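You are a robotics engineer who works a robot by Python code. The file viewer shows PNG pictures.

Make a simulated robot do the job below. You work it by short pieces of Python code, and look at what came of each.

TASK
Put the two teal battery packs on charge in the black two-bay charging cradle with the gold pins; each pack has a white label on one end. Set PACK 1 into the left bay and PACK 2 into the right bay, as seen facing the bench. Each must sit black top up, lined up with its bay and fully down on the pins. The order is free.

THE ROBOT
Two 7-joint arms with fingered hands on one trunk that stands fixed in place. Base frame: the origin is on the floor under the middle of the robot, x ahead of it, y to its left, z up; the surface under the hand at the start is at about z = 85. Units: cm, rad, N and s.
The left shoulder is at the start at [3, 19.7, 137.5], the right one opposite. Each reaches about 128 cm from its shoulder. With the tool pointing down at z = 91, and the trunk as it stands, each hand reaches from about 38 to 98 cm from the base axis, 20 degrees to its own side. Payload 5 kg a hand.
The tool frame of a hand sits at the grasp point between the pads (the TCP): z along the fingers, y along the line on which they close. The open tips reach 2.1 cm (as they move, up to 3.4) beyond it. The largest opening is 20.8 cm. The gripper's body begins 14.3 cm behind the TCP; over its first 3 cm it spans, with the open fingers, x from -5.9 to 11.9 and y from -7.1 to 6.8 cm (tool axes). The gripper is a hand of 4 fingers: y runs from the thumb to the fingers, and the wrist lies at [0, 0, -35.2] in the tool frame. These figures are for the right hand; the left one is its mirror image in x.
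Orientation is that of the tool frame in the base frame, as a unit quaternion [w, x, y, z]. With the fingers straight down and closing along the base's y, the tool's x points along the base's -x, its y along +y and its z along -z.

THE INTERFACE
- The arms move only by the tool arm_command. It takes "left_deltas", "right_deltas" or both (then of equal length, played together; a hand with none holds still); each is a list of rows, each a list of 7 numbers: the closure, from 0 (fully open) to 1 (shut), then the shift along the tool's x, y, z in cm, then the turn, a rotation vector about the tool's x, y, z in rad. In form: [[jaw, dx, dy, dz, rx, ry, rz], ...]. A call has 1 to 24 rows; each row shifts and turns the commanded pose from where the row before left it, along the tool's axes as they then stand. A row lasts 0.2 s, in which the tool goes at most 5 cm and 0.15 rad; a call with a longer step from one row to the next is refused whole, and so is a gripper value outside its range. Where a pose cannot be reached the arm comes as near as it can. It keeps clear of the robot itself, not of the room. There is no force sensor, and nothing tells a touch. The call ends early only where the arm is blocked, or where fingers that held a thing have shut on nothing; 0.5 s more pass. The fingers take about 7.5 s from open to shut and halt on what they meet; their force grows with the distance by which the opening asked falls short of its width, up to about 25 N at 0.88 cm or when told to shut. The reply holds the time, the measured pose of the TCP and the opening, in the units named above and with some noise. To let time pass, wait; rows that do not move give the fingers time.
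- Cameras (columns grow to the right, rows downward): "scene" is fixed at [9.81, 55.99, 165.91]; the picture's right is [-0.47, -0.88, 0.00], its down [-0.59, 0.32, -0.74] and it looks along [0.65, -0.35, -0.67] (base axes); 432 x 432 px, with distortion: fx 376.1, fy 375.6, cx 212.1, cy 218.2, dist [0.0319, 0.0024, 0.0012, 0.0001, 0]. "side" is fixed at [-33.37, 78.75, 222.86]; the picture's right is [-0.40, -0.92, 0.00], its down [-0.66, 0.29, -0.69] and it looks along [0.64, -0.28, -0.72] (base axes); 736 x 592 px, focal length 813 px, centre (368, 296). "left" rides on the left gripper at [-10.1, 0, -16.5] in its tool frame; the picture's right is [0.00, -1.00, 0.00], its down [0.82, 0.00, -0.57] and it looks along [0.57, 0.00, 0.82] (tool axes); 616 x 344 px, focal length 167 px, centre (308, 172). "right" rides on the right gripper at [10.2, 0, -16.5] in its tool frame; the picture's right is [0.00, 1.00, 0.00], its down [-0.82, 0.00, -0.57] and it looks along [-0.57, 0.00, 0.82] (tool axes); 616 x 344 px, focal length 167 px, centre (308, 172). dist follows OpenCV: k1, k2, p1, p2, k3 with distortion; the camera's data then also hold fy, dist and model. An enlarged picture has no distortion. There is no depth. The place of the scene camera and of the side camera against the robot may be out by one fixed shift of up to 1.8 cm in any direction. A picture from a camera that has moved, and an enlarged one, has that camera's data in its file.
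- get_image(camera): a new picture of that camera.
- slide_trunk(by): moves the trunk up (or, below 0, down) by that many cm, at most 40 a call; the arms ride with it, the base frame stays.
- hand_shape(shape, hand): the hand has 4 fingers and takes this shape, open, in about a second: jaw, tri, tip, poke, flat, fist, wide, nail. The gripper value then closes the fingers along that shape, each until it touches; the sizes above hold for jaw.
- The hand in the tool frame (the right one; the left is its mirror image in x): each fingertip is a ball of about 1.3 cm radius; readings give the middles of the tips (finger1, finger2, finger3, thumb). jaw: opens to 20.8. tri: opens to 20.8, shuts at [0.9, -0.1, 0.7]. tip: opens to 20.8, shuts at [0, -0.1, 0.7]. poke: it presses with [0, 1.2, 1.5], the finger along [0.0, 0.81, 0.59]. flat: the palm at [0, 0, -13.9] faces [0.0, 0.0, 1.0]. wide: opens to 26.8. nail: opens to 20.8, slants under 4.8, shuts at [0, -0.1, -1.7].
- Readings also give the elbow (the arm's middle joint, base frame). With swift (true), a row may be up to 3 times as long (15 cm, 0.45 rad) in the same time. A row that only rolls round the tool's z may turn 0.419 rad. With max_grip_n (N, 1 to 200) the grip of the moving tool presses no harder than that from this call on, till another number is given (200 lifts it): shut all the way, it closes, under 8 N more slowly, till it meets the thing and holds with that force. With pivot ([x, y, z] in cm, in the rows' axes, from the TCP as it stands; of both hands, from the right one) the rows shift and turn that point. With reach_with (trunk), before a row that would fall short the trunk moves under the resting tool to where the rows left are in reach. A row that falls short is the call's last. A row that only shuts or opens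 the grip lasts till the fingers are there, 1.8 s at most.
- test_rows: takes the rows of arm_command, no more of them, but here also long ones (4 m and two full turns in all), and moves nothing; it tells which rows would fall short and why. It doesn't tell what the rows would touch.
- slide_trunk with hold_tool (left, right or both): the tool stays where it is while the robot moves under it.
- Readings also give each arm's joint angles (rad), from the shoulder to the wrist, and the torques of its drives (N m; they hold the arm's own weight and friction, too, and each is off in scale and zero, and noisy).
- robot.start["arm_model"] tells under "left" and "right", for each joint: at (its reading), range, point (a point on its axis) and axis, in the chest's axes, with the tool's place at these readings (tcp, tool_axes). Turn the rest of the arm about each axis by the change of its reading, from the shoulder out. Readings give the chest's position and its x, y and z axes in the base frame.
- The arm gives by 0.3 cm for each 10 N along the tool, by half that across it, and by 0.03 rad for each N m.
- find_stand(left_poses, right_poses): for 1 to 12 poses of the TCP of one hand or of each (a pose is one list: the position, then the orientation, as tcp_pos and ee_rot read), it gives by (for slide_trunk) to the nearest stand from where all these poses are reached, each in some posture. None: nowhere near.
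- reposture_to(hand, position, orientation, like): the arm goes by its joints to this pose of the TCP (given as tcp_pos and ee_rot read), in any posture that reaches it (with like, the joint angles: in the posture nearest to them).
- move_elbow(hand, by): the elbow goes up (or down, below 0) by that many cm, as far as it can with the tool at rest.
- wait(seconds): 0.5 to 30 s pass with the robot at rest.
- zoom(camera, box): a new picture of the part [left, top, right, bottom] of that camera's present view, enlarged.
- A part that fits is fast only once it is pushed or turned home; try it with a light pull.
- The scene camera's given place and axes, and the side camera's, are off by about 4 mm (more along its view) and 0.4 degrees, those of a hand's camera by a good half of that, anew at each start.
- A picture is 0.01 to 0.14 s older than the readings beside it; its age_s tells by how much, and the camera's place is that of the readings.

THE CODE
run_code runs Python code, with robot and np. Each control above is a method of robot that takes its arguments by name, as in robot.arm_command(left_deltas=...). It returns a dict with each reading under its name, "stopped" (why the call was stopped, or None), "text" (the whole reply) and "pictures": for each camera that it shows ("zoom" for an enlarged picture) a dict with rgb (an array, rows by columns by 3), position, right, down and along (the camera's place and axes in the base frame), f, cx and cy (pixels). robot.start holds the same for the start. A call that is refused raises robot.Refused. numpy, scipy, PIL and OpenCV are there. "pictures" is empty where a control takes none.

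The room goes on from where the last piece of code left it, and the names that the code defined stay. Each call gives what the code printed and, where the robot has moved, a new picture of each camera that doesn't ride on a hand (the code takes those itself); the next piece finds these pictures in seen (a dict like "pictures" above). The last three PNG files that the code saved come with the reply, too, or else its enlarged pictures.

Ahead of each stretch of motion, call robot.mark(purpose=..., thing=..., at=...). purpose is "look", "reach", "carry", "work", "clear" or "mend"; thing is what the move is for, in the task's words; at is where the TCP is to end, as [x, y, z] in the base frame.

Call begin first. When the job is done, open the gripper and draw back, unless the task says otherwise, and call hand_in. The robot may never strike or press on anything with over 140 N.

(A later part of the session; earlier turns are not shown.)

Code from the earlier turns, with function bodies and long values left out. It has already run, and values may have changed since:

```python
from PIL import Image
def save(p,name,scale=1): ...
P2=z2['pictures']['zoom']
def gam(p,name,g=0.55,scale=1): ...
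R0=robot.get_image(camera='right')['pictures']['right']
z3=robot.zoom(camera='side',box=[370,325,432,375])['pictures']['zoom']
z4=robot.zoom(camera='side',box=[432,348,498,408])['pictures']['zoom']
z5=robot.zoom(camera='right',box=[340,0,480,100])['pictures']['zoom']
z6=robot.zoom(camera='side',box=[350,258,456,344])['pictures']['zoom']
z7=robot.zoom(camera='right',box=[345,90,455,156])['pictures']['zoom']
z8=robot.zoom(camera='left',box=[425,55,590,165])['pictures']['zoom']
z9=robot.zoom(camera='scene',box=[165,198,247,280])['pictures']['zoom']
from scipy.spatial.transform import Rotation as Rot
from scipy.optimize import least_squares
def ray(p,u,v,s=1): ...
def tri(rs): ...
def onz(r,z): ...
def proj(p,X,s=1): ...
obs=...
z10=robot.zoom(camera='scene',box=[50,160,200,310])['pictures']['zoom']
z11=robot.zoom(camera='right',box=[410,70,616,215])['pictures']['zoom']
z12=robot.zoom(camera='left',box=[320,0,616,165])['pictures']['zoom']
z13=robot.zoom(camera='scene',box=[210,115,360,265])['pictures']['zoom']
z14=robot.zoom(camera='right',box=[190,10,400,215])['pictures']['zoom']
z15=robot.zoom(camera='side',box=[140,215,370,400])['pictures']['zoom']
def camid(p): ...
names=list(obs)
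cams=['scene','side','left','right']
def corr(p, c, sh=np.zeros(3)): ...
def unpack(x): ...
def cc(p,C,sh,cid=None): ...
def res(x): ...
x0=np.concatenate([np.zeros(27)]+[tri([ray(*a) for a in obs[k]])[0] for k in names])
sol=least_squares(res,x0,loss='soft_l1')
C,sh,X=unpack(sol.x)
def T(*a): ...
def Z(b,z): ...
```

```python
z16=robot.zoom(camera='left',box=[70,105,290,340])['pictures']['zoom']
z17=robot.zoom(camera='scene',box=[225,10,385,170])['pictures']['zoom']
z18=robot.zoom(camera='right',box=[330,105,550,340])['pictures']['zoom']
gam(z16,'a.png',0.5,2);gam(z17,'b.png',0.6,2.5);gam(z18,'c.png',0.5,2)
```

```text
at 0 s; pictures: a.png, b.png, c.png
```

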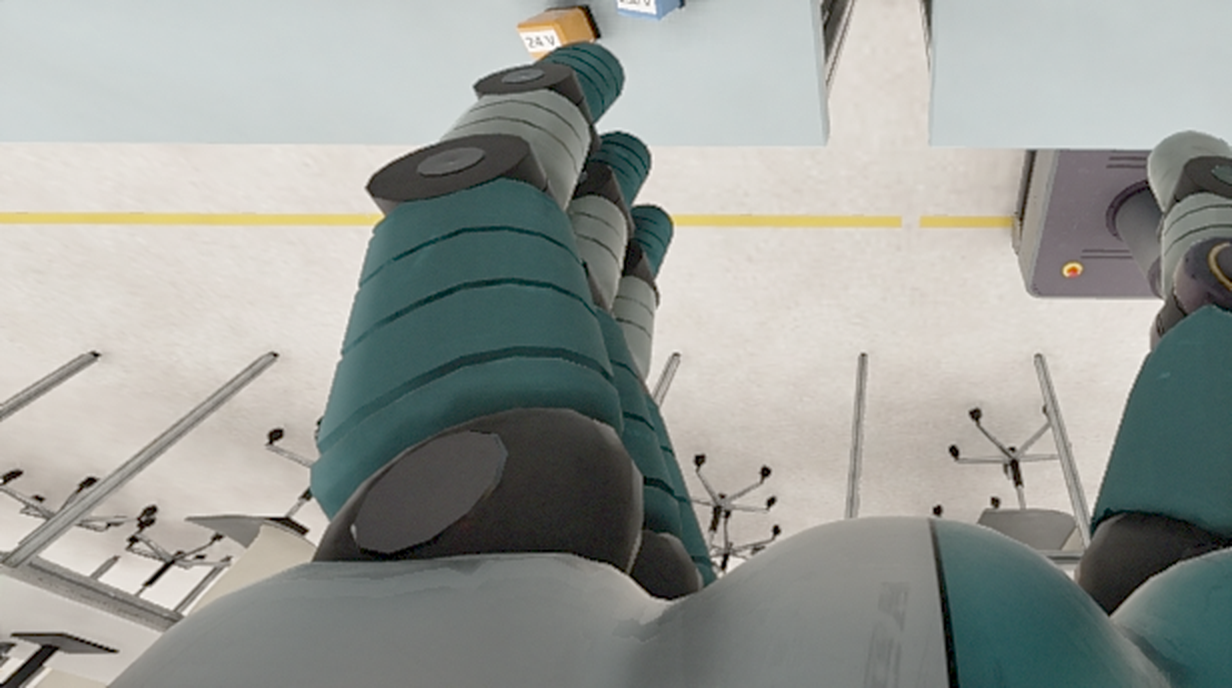

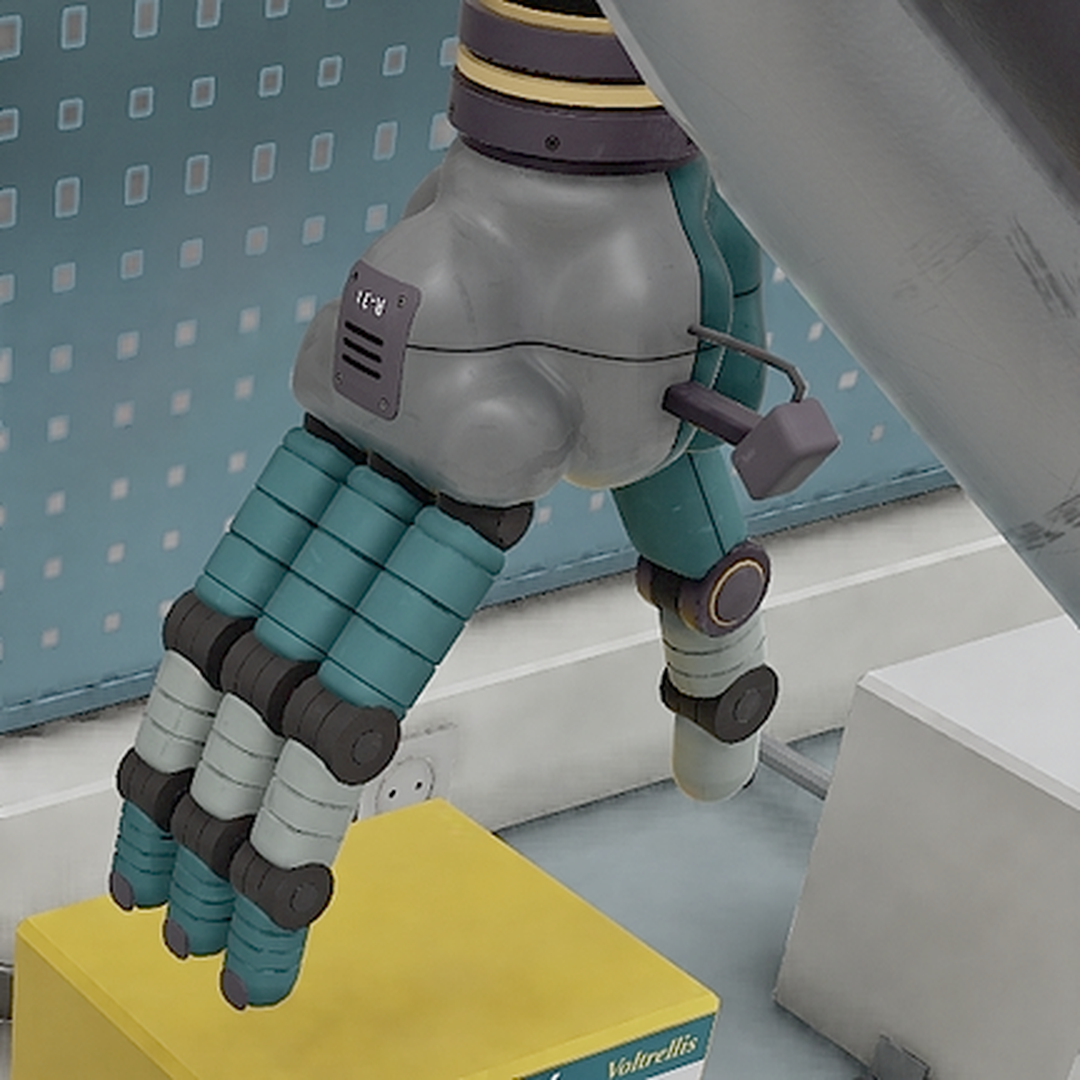

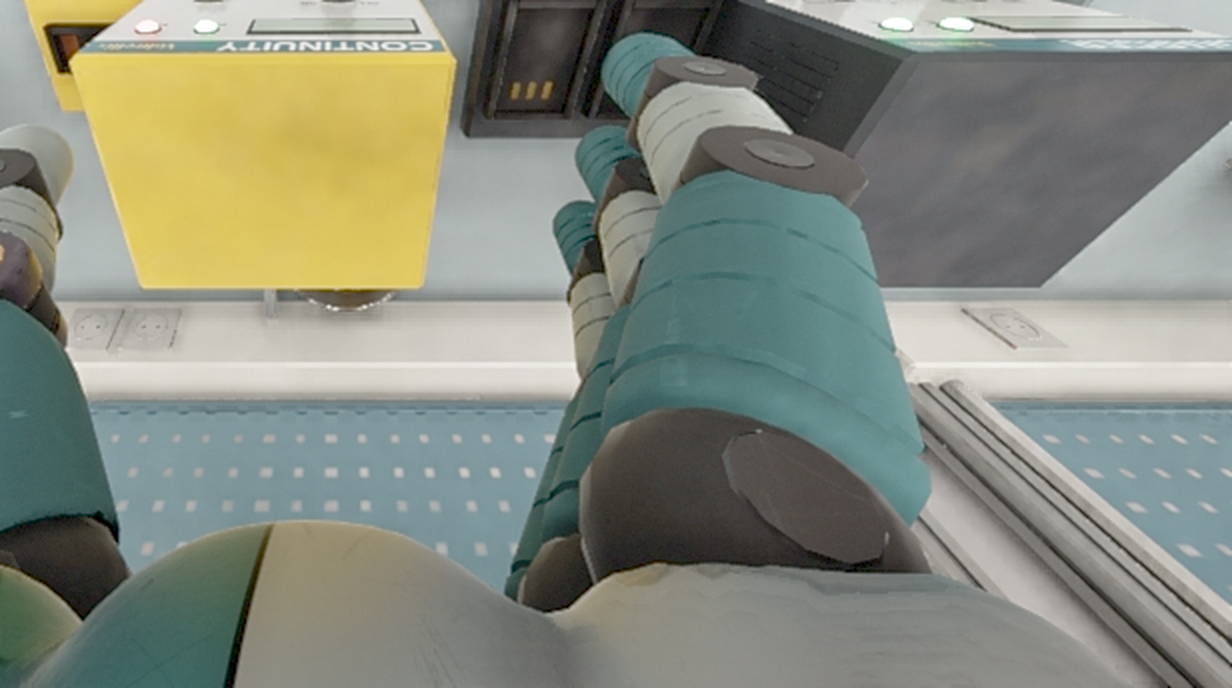

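```python
def Rq(q): return Rot.from_quat([q[1],q[2],q[3],q[0]]).as_matrix()
S=robot.start
pR=np.array(S['right_tcp_pos']);RR=Rq(S['right_ee_rot'])
for nm,a,b in [('PIP',(z17,367,746,2.5),(z18,779,152,2)),('DIP',(z17,307,896,2.5),(z18,705,68,2)),('MCP',(z17,516,524,2.5),(z18,806,497,2)),('tMCP',(z17,739,592,2.5),(R0,353,397,2)),('tIP',(z17,749,706,2.5),(R0,379,325,2))]:
    Xp,e=T(a,b);print(nm,RR.T@(Xp-pR),e)
def tool(yaw,tilt=0):
    a=np.radians(yaw);y=np.array([np.cos(a),np.sin(a),0]);z=np.array([0,0,-1.]);x=np.cross(y,z)
    # tilt>0 leans the wrist toward tool +x
    return np.stack([x,y,z],1)@Rot.from_rotvec([0,-np.radians(tilt),0]).as_matrix()
print(tool(180,6))
def longrows(p,R,poses,j=0.4):
    rows=[]
    for p2,R2 in poses:
        p2=np.array(p2,float)
        rows.append([j]+list(R.T@(p2-p))+list(Rot.from_matrix(R.T@R2).as_rotvec()));p,R=p2,R2
    return [[float(v) for v in r] for r in rows]
poses=[([67,26,104],tool(84.6,6)),([68.2,26.7,88.4],tool(84.6,6)),([66,24,98],tool(110,6)),([70,25,98],tool(180,6)),([80.8,27.6,97],tool(180,6)),([80.8,27.6,92.2],tool(180,6)),([80.8,27,100],tool(180,6)),([55.3,18.2,100],tool(174,0)),([55.3,18.2,88.4],tool(174,0)),([60,18.2,100],tool(90,0)),([65,18.2,100],tool(0,0)),([80.8,17.6,100],tool(0,0)),([80.8,17.6,92.2],tool(0,0))]
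r=robot.test_rows(right_deltas=longrows(pR,RR,poses));print(r)
```

```text
PIP [ 5.39  9.36 -7.64] [0.01, 0.01]
DIP [ 5.31 11.08 -2.55] [0.03, 0.03]
MCP [  5.47   4.64 -14.15] [0.02, 0.02]
tMCP [ 1.9  -9.44 -7.38] [0.08, 0.08]
tIP [  1.97 -11.25  -2.52] [0.06, 0.06]
[[-0.   -1.    0.  ]
 [-0.99  0.    0.1 ]
 [-0.1   0.   -0.99]]
{'stopped': None, 'text': 'every row is in reach\nright fingertips at the last pose, as now bent (base frame): [[92.2, 21.2, 91.6], [92.2, 17.5, 91.6], [92.2, 13.8, 91.5], [68.7, 17.5, 91.8]]', 'every row is in reach': '', 'right fingertips at the last pose, as now bent (base frame)': [[92.2, 21.2, 91.6], [92.2, 17.5, 91.6], [92.2, 13.8, 91.5], [68.7, 17.5, 91.8]], 'pictures': {}}
at 0 s; pictures: scene, side
```

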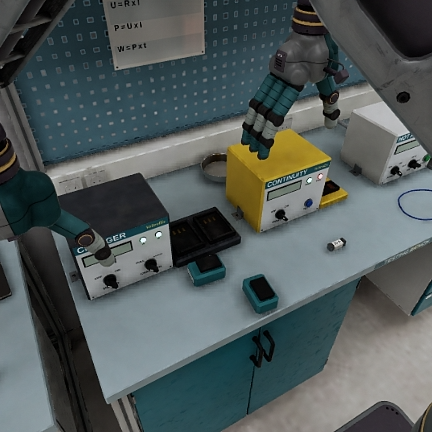

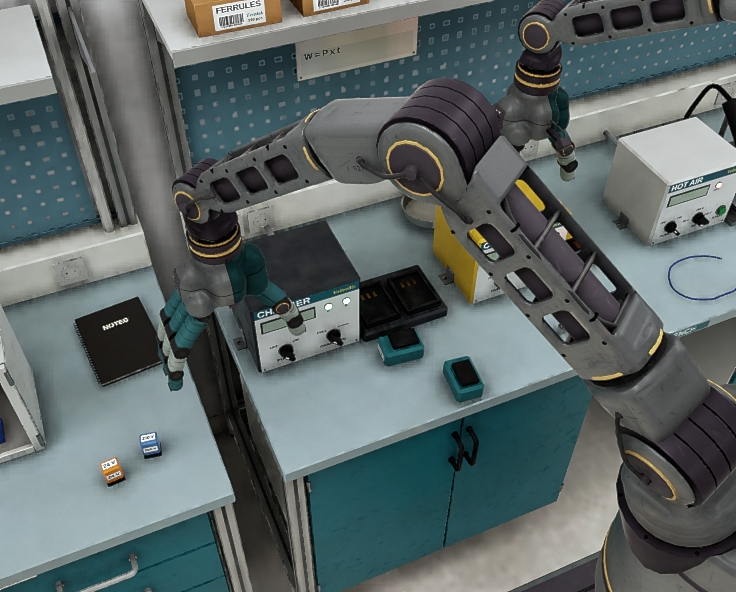

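```python
from scipy.interpolate import CubicSpline, PchipInterpolator
import cv2
cmd={'p':pR.copy(),'R':RR.copy(),'yaw':90.,'tilt':0.,'j':0.}
def plan(wps,n,j=None,ease=True,wy=0.12):
    # wps: [x,y,z,yaw,tilt]
    W=np.array([list(cmd['p'])+[cmd['yaw'],cmd['tilt']]]+[list(w) for w in wps],float)
    d=np.sqrt((np.diff(W[:,:3],axis=0)**2).sum(1)+(wy*np.diff(W[:,3]))**2+(0.3*np.diff(W[:,4]))**2)+1e-6
    s=np.concatenate([[0],np.cumsum(d)]);f=PchipInterpolator(s/s[-1],W)
    v=np.ones(n)
    if ease:
        k=np.arange(n)+.5;m=max(1.,n/4);v=np.minimum(1,np.minimum((k+.3)/m,(n-k)/m))
    u=np.cumsum(v)/v.sum()
    return f(np.clip(u,0,1))
def rows_of(Q,j):
    js=np.broadcast_to(j,len(Q));p,R=cmd['p'],cmd['R'];rows=[]
    for q,jj in zip(Q,js):
        R2=tool(q[3],q[4]);rows.append([float(jj)]+[float(v) for v in R.T@(q[:3]-p)]+[float(v) for v in Rot.from_matrix(R.T@R2).as_rotvec()]);p,R=q[:3],R2
    return rows
def show(r):
    R=Rq(r['right_ee_rot'])
    print('stopped',r['stopped'],'t',r['t'],'tcp',r['right_tcp_pos'],'cmd',cmd['p'],'roterr deg',np.degrees(Rot.from_matrix(R@cmd['R'].T).as_rotvec()),'open',r['right_opening'])
    print(' tips',r['right_fingertips'],'\n q',r['right_joint angles'],'\n tq',r['right_joint torques'],'elbow',r['right_elbow'],'chest',r['chest position'])
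def go(Q,j,**kw):
    global last
    rows=rows_of(Q,j)
    r=robot.arm_command(right_deltas=rows,**kw)
    q=Q[-1];cmd.update(p=np.array(q[:3]),R=tool(q[3],q[4]),yaw=q[3],tilt=q[4],j=rows[-1][0]);last=r;show(r);return r
Q=plan([[67.5,16,111.5,87,3.5],[67.3,25.5,103,85,5.7],[67.9,26.7,96,84.7,6]],17)
print(Q);print(np.abs(np.array(rows_of(Q,.4))).max(0))
robot.mark(purpose='reach',thing='PACK 1',at=[68.0,26.7,89.7])
r=go(Q,0.42)
H1=robot.get_image(camera='right')['pictures']['right']
gam(H1,'a.png',0.7,2)
```

```text
[[ 75.    -1.59 117.25  89.92   0.1 ]
 [ 74.22  -0.33 117.14  89.74   0.32]
 [ 73.05   1.59 116.87  89.45   0.66]
 [ 71.58   4.14 116.31  89.05   1.13]
 [ 70.14   6.92 115.48  88.6    1.66]
 [ 68.96   9.62 114.47  88.15   2.19]
 [ 68.09  12.25 113.33  87.69   2.72]
 [ 67.59  14.8  112.1   87.22   3.25]
 [ 67.46  17.37 110.76  86.74   3.8 ]
 [ 67.39  20.16 108.99  86.17   4.43]
 [ 67.33  22.8  106.85  85.6    5.05]
 [ 67.3   24.8  104.46  85.16   5.53]
 [ 67.33  25.83 101.91  84.92   5.78]
 [ 67.52  26.38  99.48  84.78   5.92]
 [ 67.72  26.63  97.58  84.72   5.98]
 [ 67.86  26.7   96.4   84.7    6.  ]
 [ 67.9   26.7   96.    84.7    6.  ]]
[0.4  1.51 2.79 2.53 0.   0.01 0.01]
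stopped None t 4.6 tcp [67.73, 26.67, 96.24] cmd [67.9 26.7 96. ] roterr deg [-0.08  0.04  0.25] open 12.01
 tips [[3.76, 7.32, 0.76], [0.04, 7.33, 0.76], [-3.77, 7.32, 0.78], [0.02, -7.62, 0.59]] 
 q [-0.567, 1.192, 0.054, 1.384, -0.6, 0.775, -0.433] 
 tq [-16.96, -50.94, 3.48, -15.99, -0.2, -0.46, -1.21] elbow [41.67, -0.77, 159.07] chest [0.49, 0.41, 137.23]
at 5 s; pictures: scene, side, a.png
```

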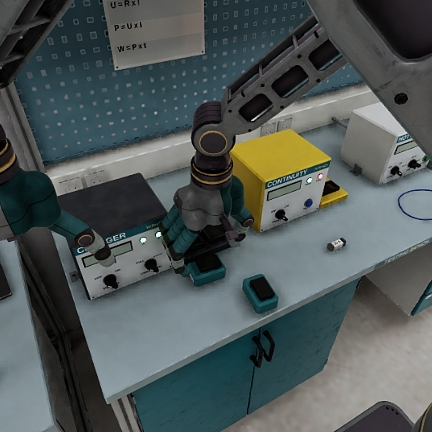

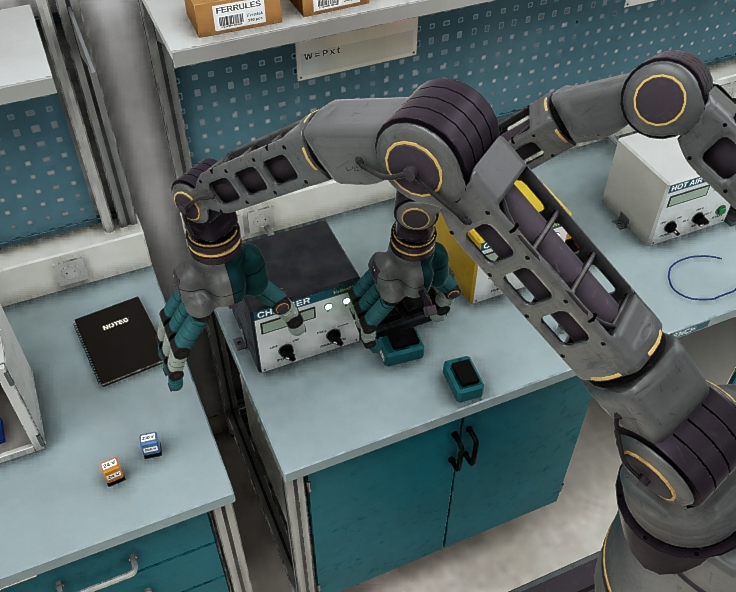

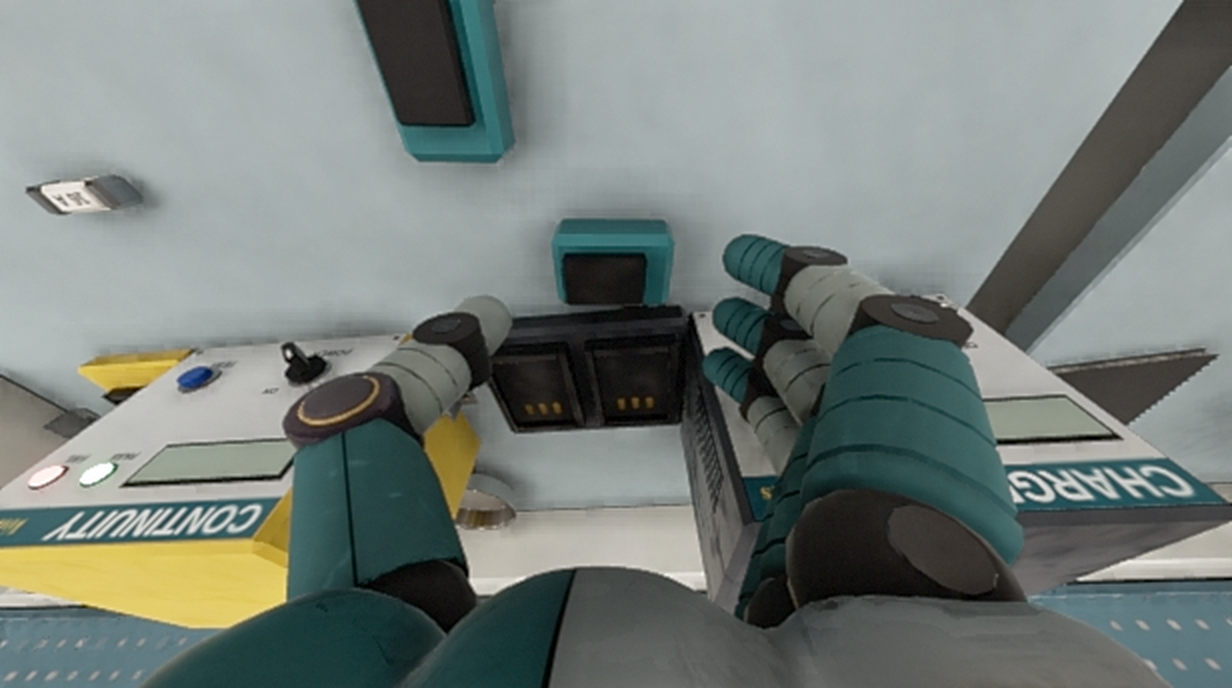

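```python
import itertools
def cbox(c,h,ch):
    # chamfered box -> list of (p,q,n1,n2)
    from scipy.spatial import ConvexHull
    V=[]
    for s in itertools.product([-1,1],repeat=3):
        for a in range(3):
            v=np.array(h,float)-ch;v[a]=h[a];V.append(v*s+np.array(c))
    V=np.array(V);H=ConvexHull(V);E=[]
    for i,sx in enumerate(H.simplices):
        for k,nb in enumerate(H.neighbors[i]):
            if nb>i and H.equations[i,:3]@H.equations[nb,:3]<0.999:
                e=[v for m,v in enumerate(sx) if m!=k];E.append((V[e[0]],V[e[1]],H.equations[i,:3],H.equations[nb,:3]))
    return E
def rect(cx,cy,z,hx,hy):
    P=[np.array([cx+a*hx,cy+b*hy,z]) for a,b in[(-1,-1),(1,-1),(1,1),(-1,1)]];n=np.array([0,0,1.])
    return [(P[i],P[(i+1)%4],n,n) for i in range(4)]
# pack frame: origin at bottom centre, +x toward label
PACK=cbox([0,0,2.1],[4.5,3,2.1],.6)+cbox([-.63,0,4.6],[3.1,2.1,.6],.2)
def xf(E,R,t): return [(R@a+t,R@b+t,R@n,R@m) for a,b,n,m in E]
def Rz(d): return Rot.from_euler('z',d,degrees=True).as_matrix()
def bay(cx,cy,z):
    E=rect(cx,cy,z+.88,5.65,4.15)+rect(cx,cy,z+.88,4.9,3.4)
    for k in(-1,0,1):E+=rect(cx+3,cy+1.5*k,z+.02,.7,.3)
    return E
def overlay(p,E,name,s=2,g=.55,cid=None):
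    q=cc(p,C,sh,cid)
    a=((np.asarray(p['rgb'])/255.)**g*255).astype(np.uint8)
    a=cv2.resize(a,None,fx=s,fy=s,interpolation=cv2.INTER_CUBIC)
    for A,B,n,m in E:
        v=q['position']-A
        if v@n>0 or v@m>0:
            uv=(proj(q,np.array([A,B]),s)-.5)*16
            cv2.line(a,tuple(int(x) for x in uv[0]),tuple(int(x) for x in uv[1]),(255,40,40),1,cv2.LINE_AA,4)
    Image.fromarray(a).save(name)
r1=last
y1=robot.zoom(camera='right',box=[230,100,390,225])['pictures']['zoom']
y2=robot.zoom(camera='right',box=[256,102,359,159])['pictures']['zoom']
y3=robot.zoom(camera='right',box=[243,160,353,220])['pictures']['zoom']
y4=robot.zoom(camera='right',box=[160,0,290,90])['pictures']['zoom']
W=xf(PACK,Rz(84.7),np.array([68.2,26.69,84.8]))+xf(PACK,Rz(-5.9),np.array([55.34,18.24,84.8]))+bay(80.82,17.61,88.62)+bay(80.82,27.61,88.62)
overlay(y2,W,'a.png');overlay(y3,W,'b.png',g=.45);overlay(y4,W,'c.png')
for p in(H1,y1,y2,y3,y4):print(p['position'],p['along']*100,p['right']*100)
```

```text
[ 55.88  27.77 111.55] [ 65.    -5.91 -75.77] [ 9.22 99.58  0.14]
[ 55.88  27.77 111.55] [ 65.    -5.91 -75.77] [ 9.22 99.58  0.14]
[ 55.88  27.77 111.55] [ 65.    -5.91 -75.77] [ 9.22 99.58  0.14]
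[ 55.88  27.77 111.55] [ 65.    -5.91 -75.77] [ 9.22 99.58  0.14]
[ 55.88  27.77 111.55] [ 65.    -5.91 -75.77] [ 9.22 99.58  0.14]
at 5 s; pictures: a.png, b.png, c.png
```

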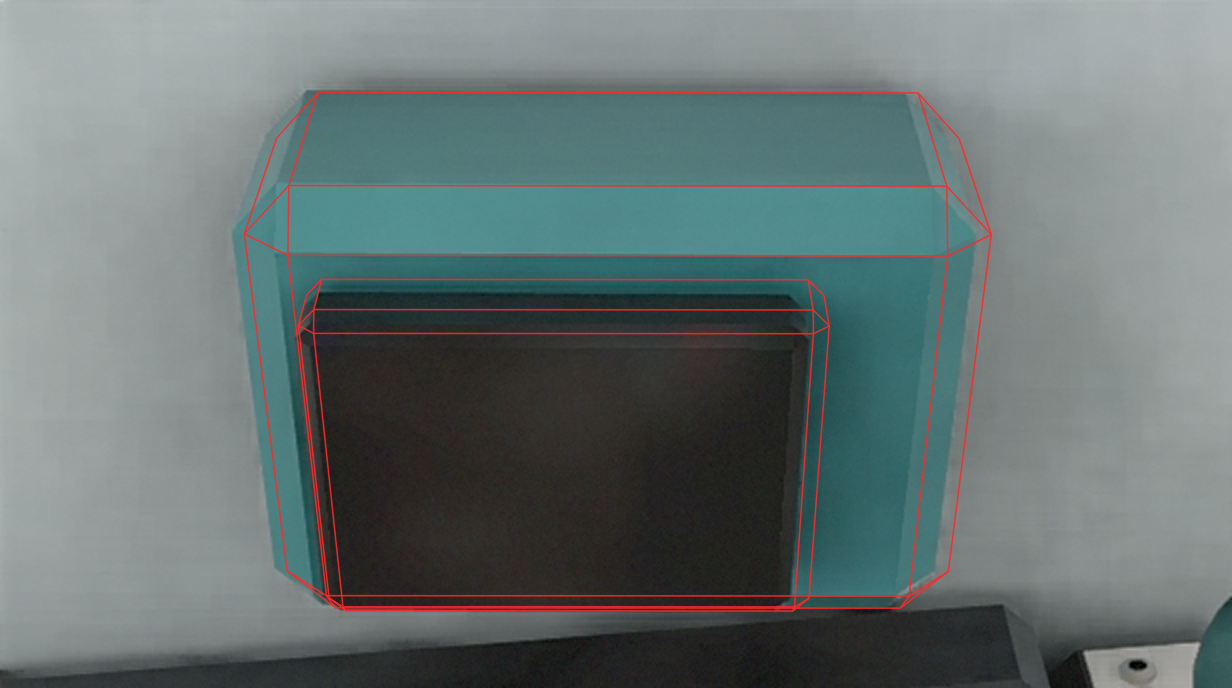

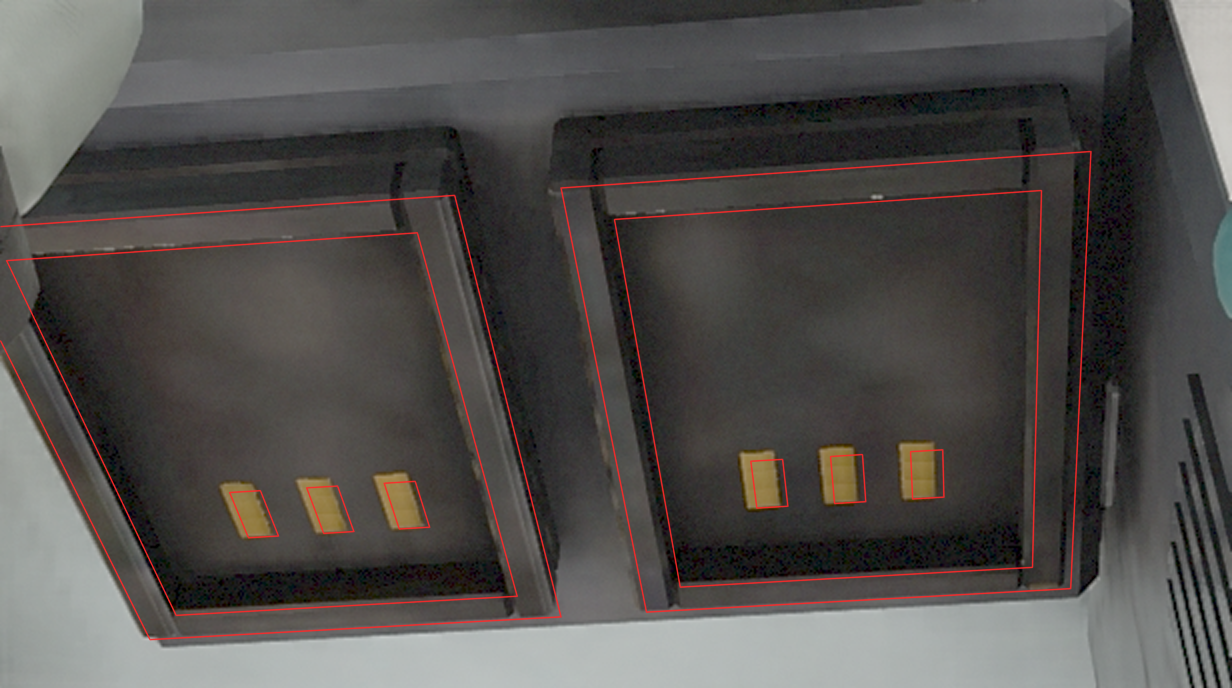

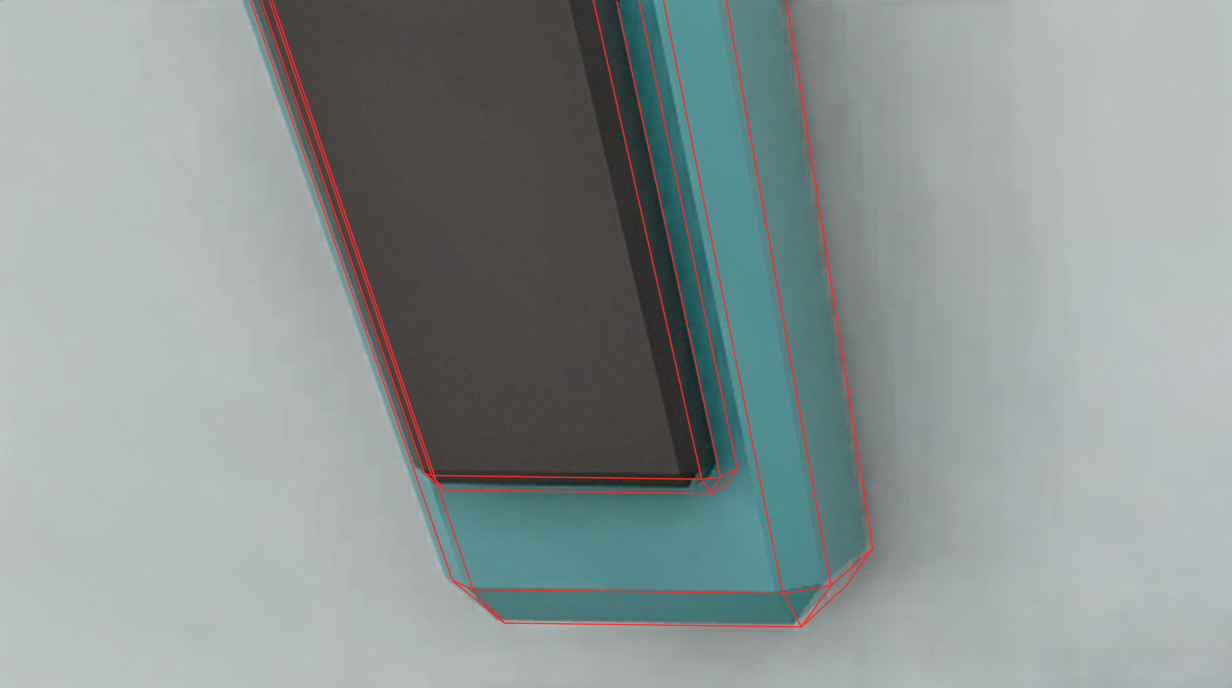

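```python
PACK=cbox([0,0,2.1],[4.5,3,2.1],.6)+cbox([-.6,0,4.6],[3.0,2.0,.6],.15)
Q=plan([[68.3,26.58,88.3,84.7,6]],7)
r=go(Q,np.linspace(.42,.48,7))
r=go(Q[-1:],1.0,max_grip_n=20)
H2=robot.get_image(camera='right')['pictures']['right']
y5=robot.zoom(camera='right',box=[218,105,398,205])['pictures']['zoom']
overlay(y5,xf(PACK,Rz(84.7),np.array([68.2,26.55,84.8])),'a.png')
y6=robot.zoom(camera='scene',box=[155,205,255,305])['pictures']['zoom'];gam(y6,'b.png',.6,2)
y7=robot.zoom(camera='left',box=[410,35,560,135])['pictures']['zoom'];gam(y7,'c.png',.6,2)
```

```text
stopped None t 6.4 tcp [68.13, 26.56, 88.52] cmd [68.3  26.58 88.3 ] roterr deg [-0.07  0.15  0.25] open 10.86
 tips [[3.67, 6.82, 0.77], [0.0, 6.78, 0.74], [-3.7, 6.77, 0.85], [-0.03, -6.94, 0.6]] 
 q [-0.55, 1.311, 0.028, 1.328, -0.62, 0.705, -0.426] 
 tq [-15.82, -53.71, 3.94, -17.13, -0.19, -0.56, -1.11] elbow [43.41, 0.97, 153.46] chest [0.5, 0.42, 137.23]
stopped None t 8.5 tcp [68.13, 26.56, 88.52] cmd [68.3  26.58 88.3 ] roterr deg [-0.08  0.15  0.36] open 8.22
 tips [[3.66, 5.12, 0.81], [-0.05, 5.59, 0.77], [-3.71, 5.46, 0.9], [0.05, -5.57, 0.59]] 
 q [-0.548, 1.309, 0.028, 1.333, -0.62, 0.7, -0.426] 
 tq [-16.52, -52.33, 3.1, -18.66, -0.09, -0.65, -1.11] elbow [43.36, 0.69, 153.8] chest [0.5, 0.42, 137.23]
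at 9 s; pictures: scene, side, a.png, b.png, c.png
```

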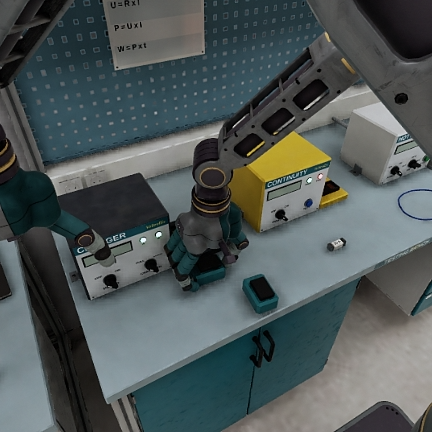

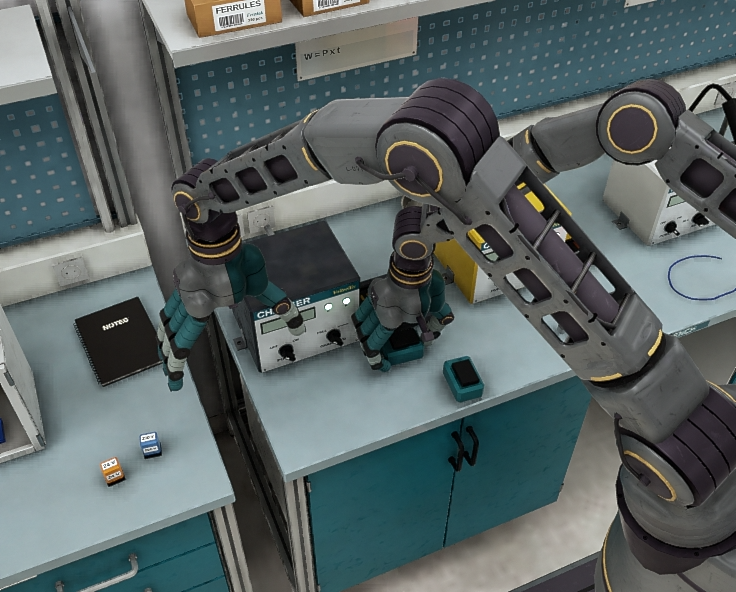

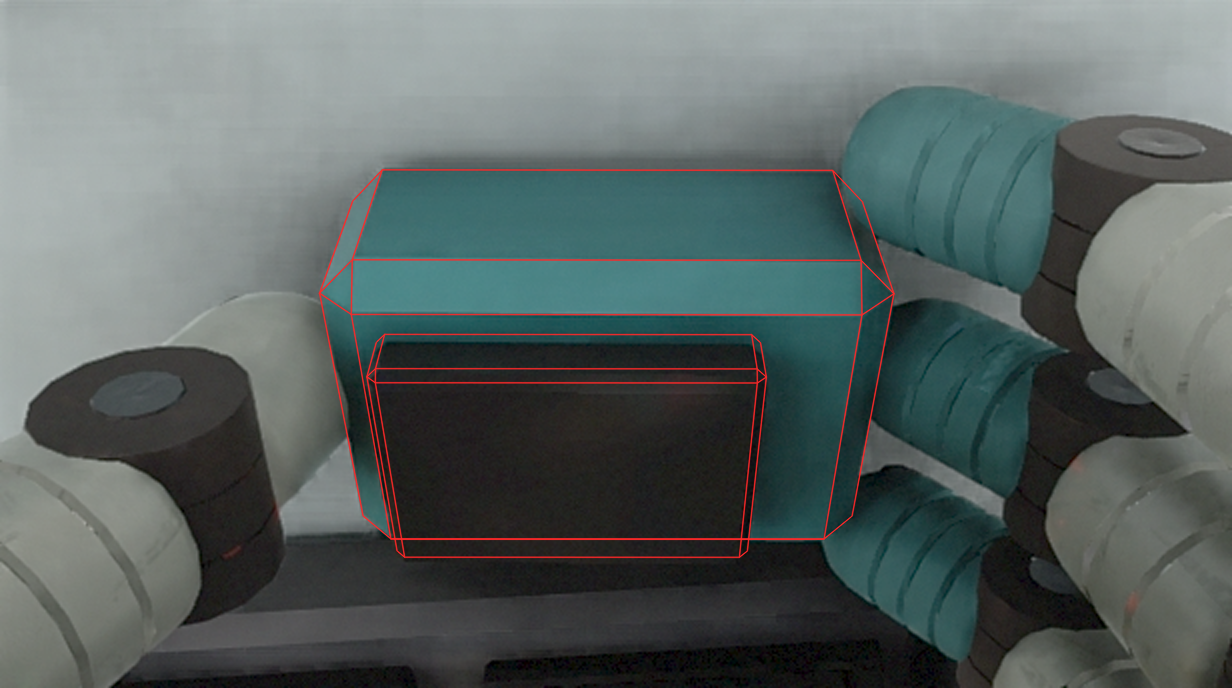

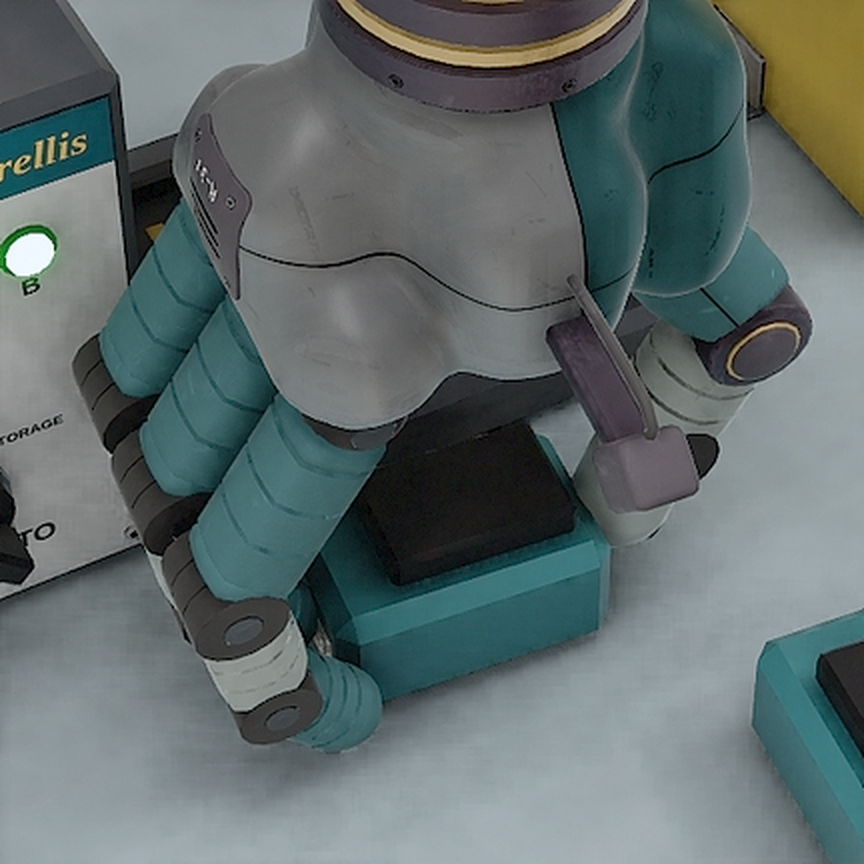

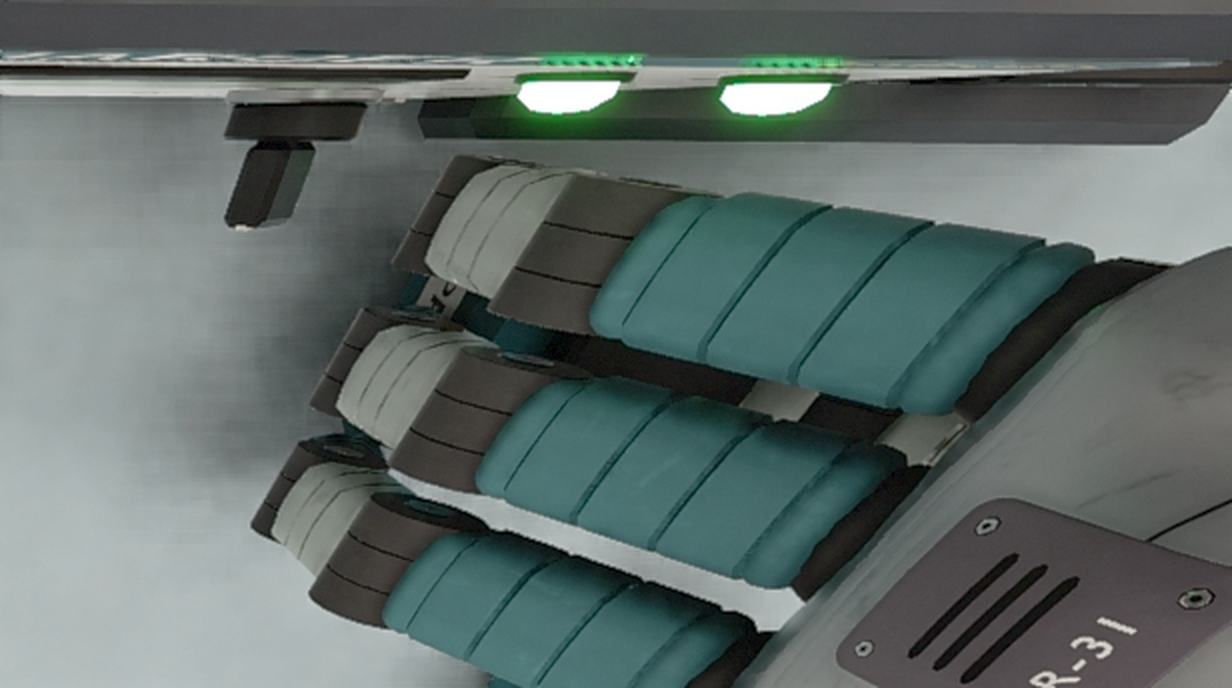

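```python
def mp(r): return np.array(r['right_tcp_pos']),Rq(r['right_ee_rot'])
p,R=mp(last)
inh_t=R.T@(np.array([68.2,26.55,84.8])-p);inh_R=R.T@Rz(84.7)
print(inh_t)
Q=plan([[67.9,26.4,91.5,87,6],[67.8,25.8,95.0,112,6],[70.5,25.6,96.0,152,6],[76,26.2,95.8,175,6],[80.9,27.3,94.2,179.7,6]],20)
print(Q);print(np.abs(np.array(rows_of(Q,.4))).max(0))
robot.mark(purpose='carry',thing='PACK 1',at=[80.8,27.4,92.3])
r=go(Q,1.0)
p,R=mp(r)
H3=robot.get_image(camera='right')['pictures']['right']
y8=robot.zoom(camera='right',box=[218,85,398,205])['pictures']['zoom']
print(p+R@inh_t,Rot.from_matrix(R@inh_R).as_euler('ZYX',degrees=True))
W=xf(PACK,R@inh_R,p+R@inh_t)+bay(80.82,17.55,88.62)+bay(80.82,27.55,88.62)
overlay(y8,W,'a.png',g=.45);gam(y8,'b.png',.45,2);gam(H3,'c.png',.6,2)
```

```text
[0.31 0.   3.71]
[[ 68.26  26.57  88.58  84.72   6.  ]
 [ 68.16  26.55  89.2   84.89   6.  ]
 [ 68.03  26.5   90.13  85.48   6.  ]
 [ 67.91  26.42  91.29  86.72   6.  ]
 [ 67.85  26.24  92.7   91.12   6.  ]
 [ 67.82  25.99  94.09 100.8    6.  ]
 [ 67.8   25.8   94.98 111.66   6.  ]
 [ 68.12  25.71  95.43 123.14   6.  ]
 [ 68.96  25.64  95.78 136.07   6.  ]
 [ 70.01  25.6   95.98 147.76   6.  ]
 [ 71.1   25.62  96.   156.27   6.  ]
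 [ 72.48  25.74  95.96 163.78   6.  ]
 [ 74.04  25.92  95.91 170.05   6.  ]
 [ 75.62  26.14  95.82 174.32   6.  ]
 [ 77.11  26.39  95.63 176.65   6.  ]
 [ 78.46  26.68  95.23 178.32   6.  ]
 [ 79.52  26.93  94.81 179.23   6.  ]
 [ 80.29  27.13  94.48 179.6    6.  ]
 [ 80.75  27.26  94.27 179.69   6.  ]
 [ 80.9   27.3   94.2  179.7    6.  ]]
[0.4  0.72 1.51 1.4  0.02 0.   0.22]
Traceback (most recent call last):
  File "code15", line 9, in <module>
    r=go(Q,1.0)
  File "code12", line 27, in go
    r=robot.arm_command(right_deltas=rows,**kw)
Refused: row 6 steps farther than a row can; nothing moved
at 9 s; pictures: scene, side
```

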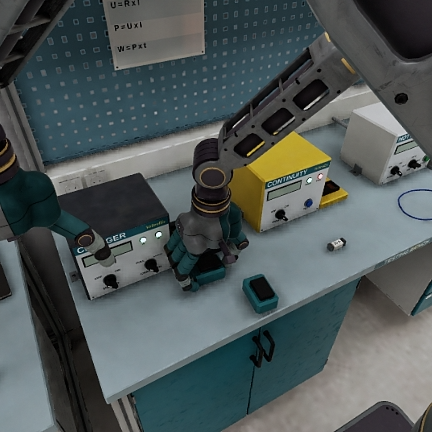

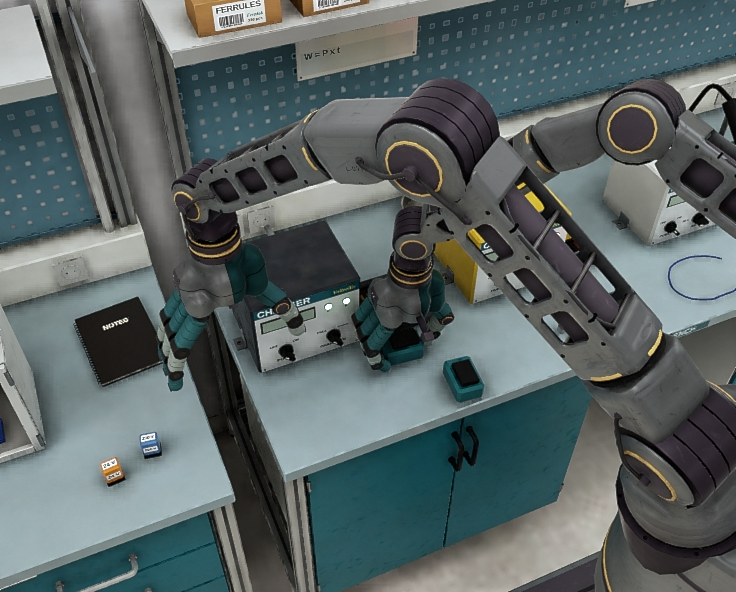

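```python
def okrows(Q):
    a=np.array(rows_of(Q,.4));m=(np.linalg.norm(a[:,1:4],axis=1).max(),np.linalg.norm(a[:,4:],axis=1).max());print('max step',m);return m[0]<4.9 and m[1]<.149
Q=plan([[67.9,26.4,91.5,88,6],[67.8,25.8,95.0,112,6],[70.5,25.6,96.0,150,6],[76,26.2,95.8,174,6],[80.9,27.3,94.2,179.7,6]],22,wy=.25)
print(Q);assert okrows(Q)
robot.mark(purpose='carry',thing='PACK 1',at=[80.8,27.4,92.3])
r=go(Q,1.0)
p,R=mp(r)
H3=robot.get_image(camera='right')['pictures']['right']
y8=robot.zoom(camera='right',box=[218,85,398,205])['pictures']['zoom']
print(p+R@inh_t,Rot.from_matrix(R@inh_R).as_euler('ZYX',degrees=True))
W=xf(PACK,R@inh_R,p+R@inh_t)+bay(80.82,17.55,88.62)+bay(80.82,27.55,88.62)
overlay(y8,W,'a.png',g=.45);gam(y8,'b.png',.45,2);gam(H3,'c.png',.6,2)
```

```text
[[ 68.25  26.57  88.62  84.79   6.  ]
 [ 68.15  26.54  89.34  85.17   6.  ]
 [ 68.01  26.48  90.38  86.18   6.  ]
 [ 67.9   26.4   91.52  88.05   6.  ]
 [ 67.86  26.25  92.69  92.13   6.  ]
 [ 67.82  26.04  93.86  99.36   6.  ]
 [ 67.8   25.86  94.71 107.57   6.  ]
 [ 67.83  25.77  95.15 115.17   6.  ]
 [ 68.11  25.71  95.46 122.98   6.  ]
 [ 68.64  25.66  95.71 131.05   6.  ]
 [ 69.32  25.62  95.89 139.02   6.  ]
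 [ 70.1   25.6   95.99 146.51   6.  ]
 [ 70.94  25.61  96.   153.37   6.  ]
 [ 72.12  25.71  95.97 160.3    6.  ]
 [ 73.55  25.87  95.92 166.76   6.  ]
 [ 75.12  26.08  95.85 171.94   6.  ]
 [ 76.71  26.32  95.71 175.29   6.  ]
 [ 78.13  26.61  95.3  177.45   6.  ]
 [ 79.31  26.9   94.85 178.75   6.  ]
 [ 80.18  27.12  94.49 179.39   6.  ]
 [ 80.72  27.25  94.27 179.64   6.  ]
 [ 80.9   27.3   94.2  179.7    6.  ]]
max step (np.float64(1.617419710578819), np.float64(0.1431854192003978))
stopped None t 13.2 tcp [80.73, 27.09, 94.43] cmd [80.9 27.3 94.2] roterr deg [ 0.08  0.26 -0.01] open 8.22
 tips [[3.66, 5.12, 0.81], [-0.05, 5.59, 0.77], [-3.71, 5.46, 0.9], [-0.02, -5.57, 0.57]] 
 q [-0.276, 1.497, 0.499, 0.759, -0.813, 1.152, -2.356] 
 tq [-22.04, -61.1, 11.94, -14.6, 0.61, -0.73, -0.98] elbow [48.87, -5.13, 142.52] chest [0.69, 0.38, 137.28]
[80.71 27.18 90.71] [179.33  -0.35  -0.22]
at 13 s; pictures: scene, side, a.png, b.png, c.png
```

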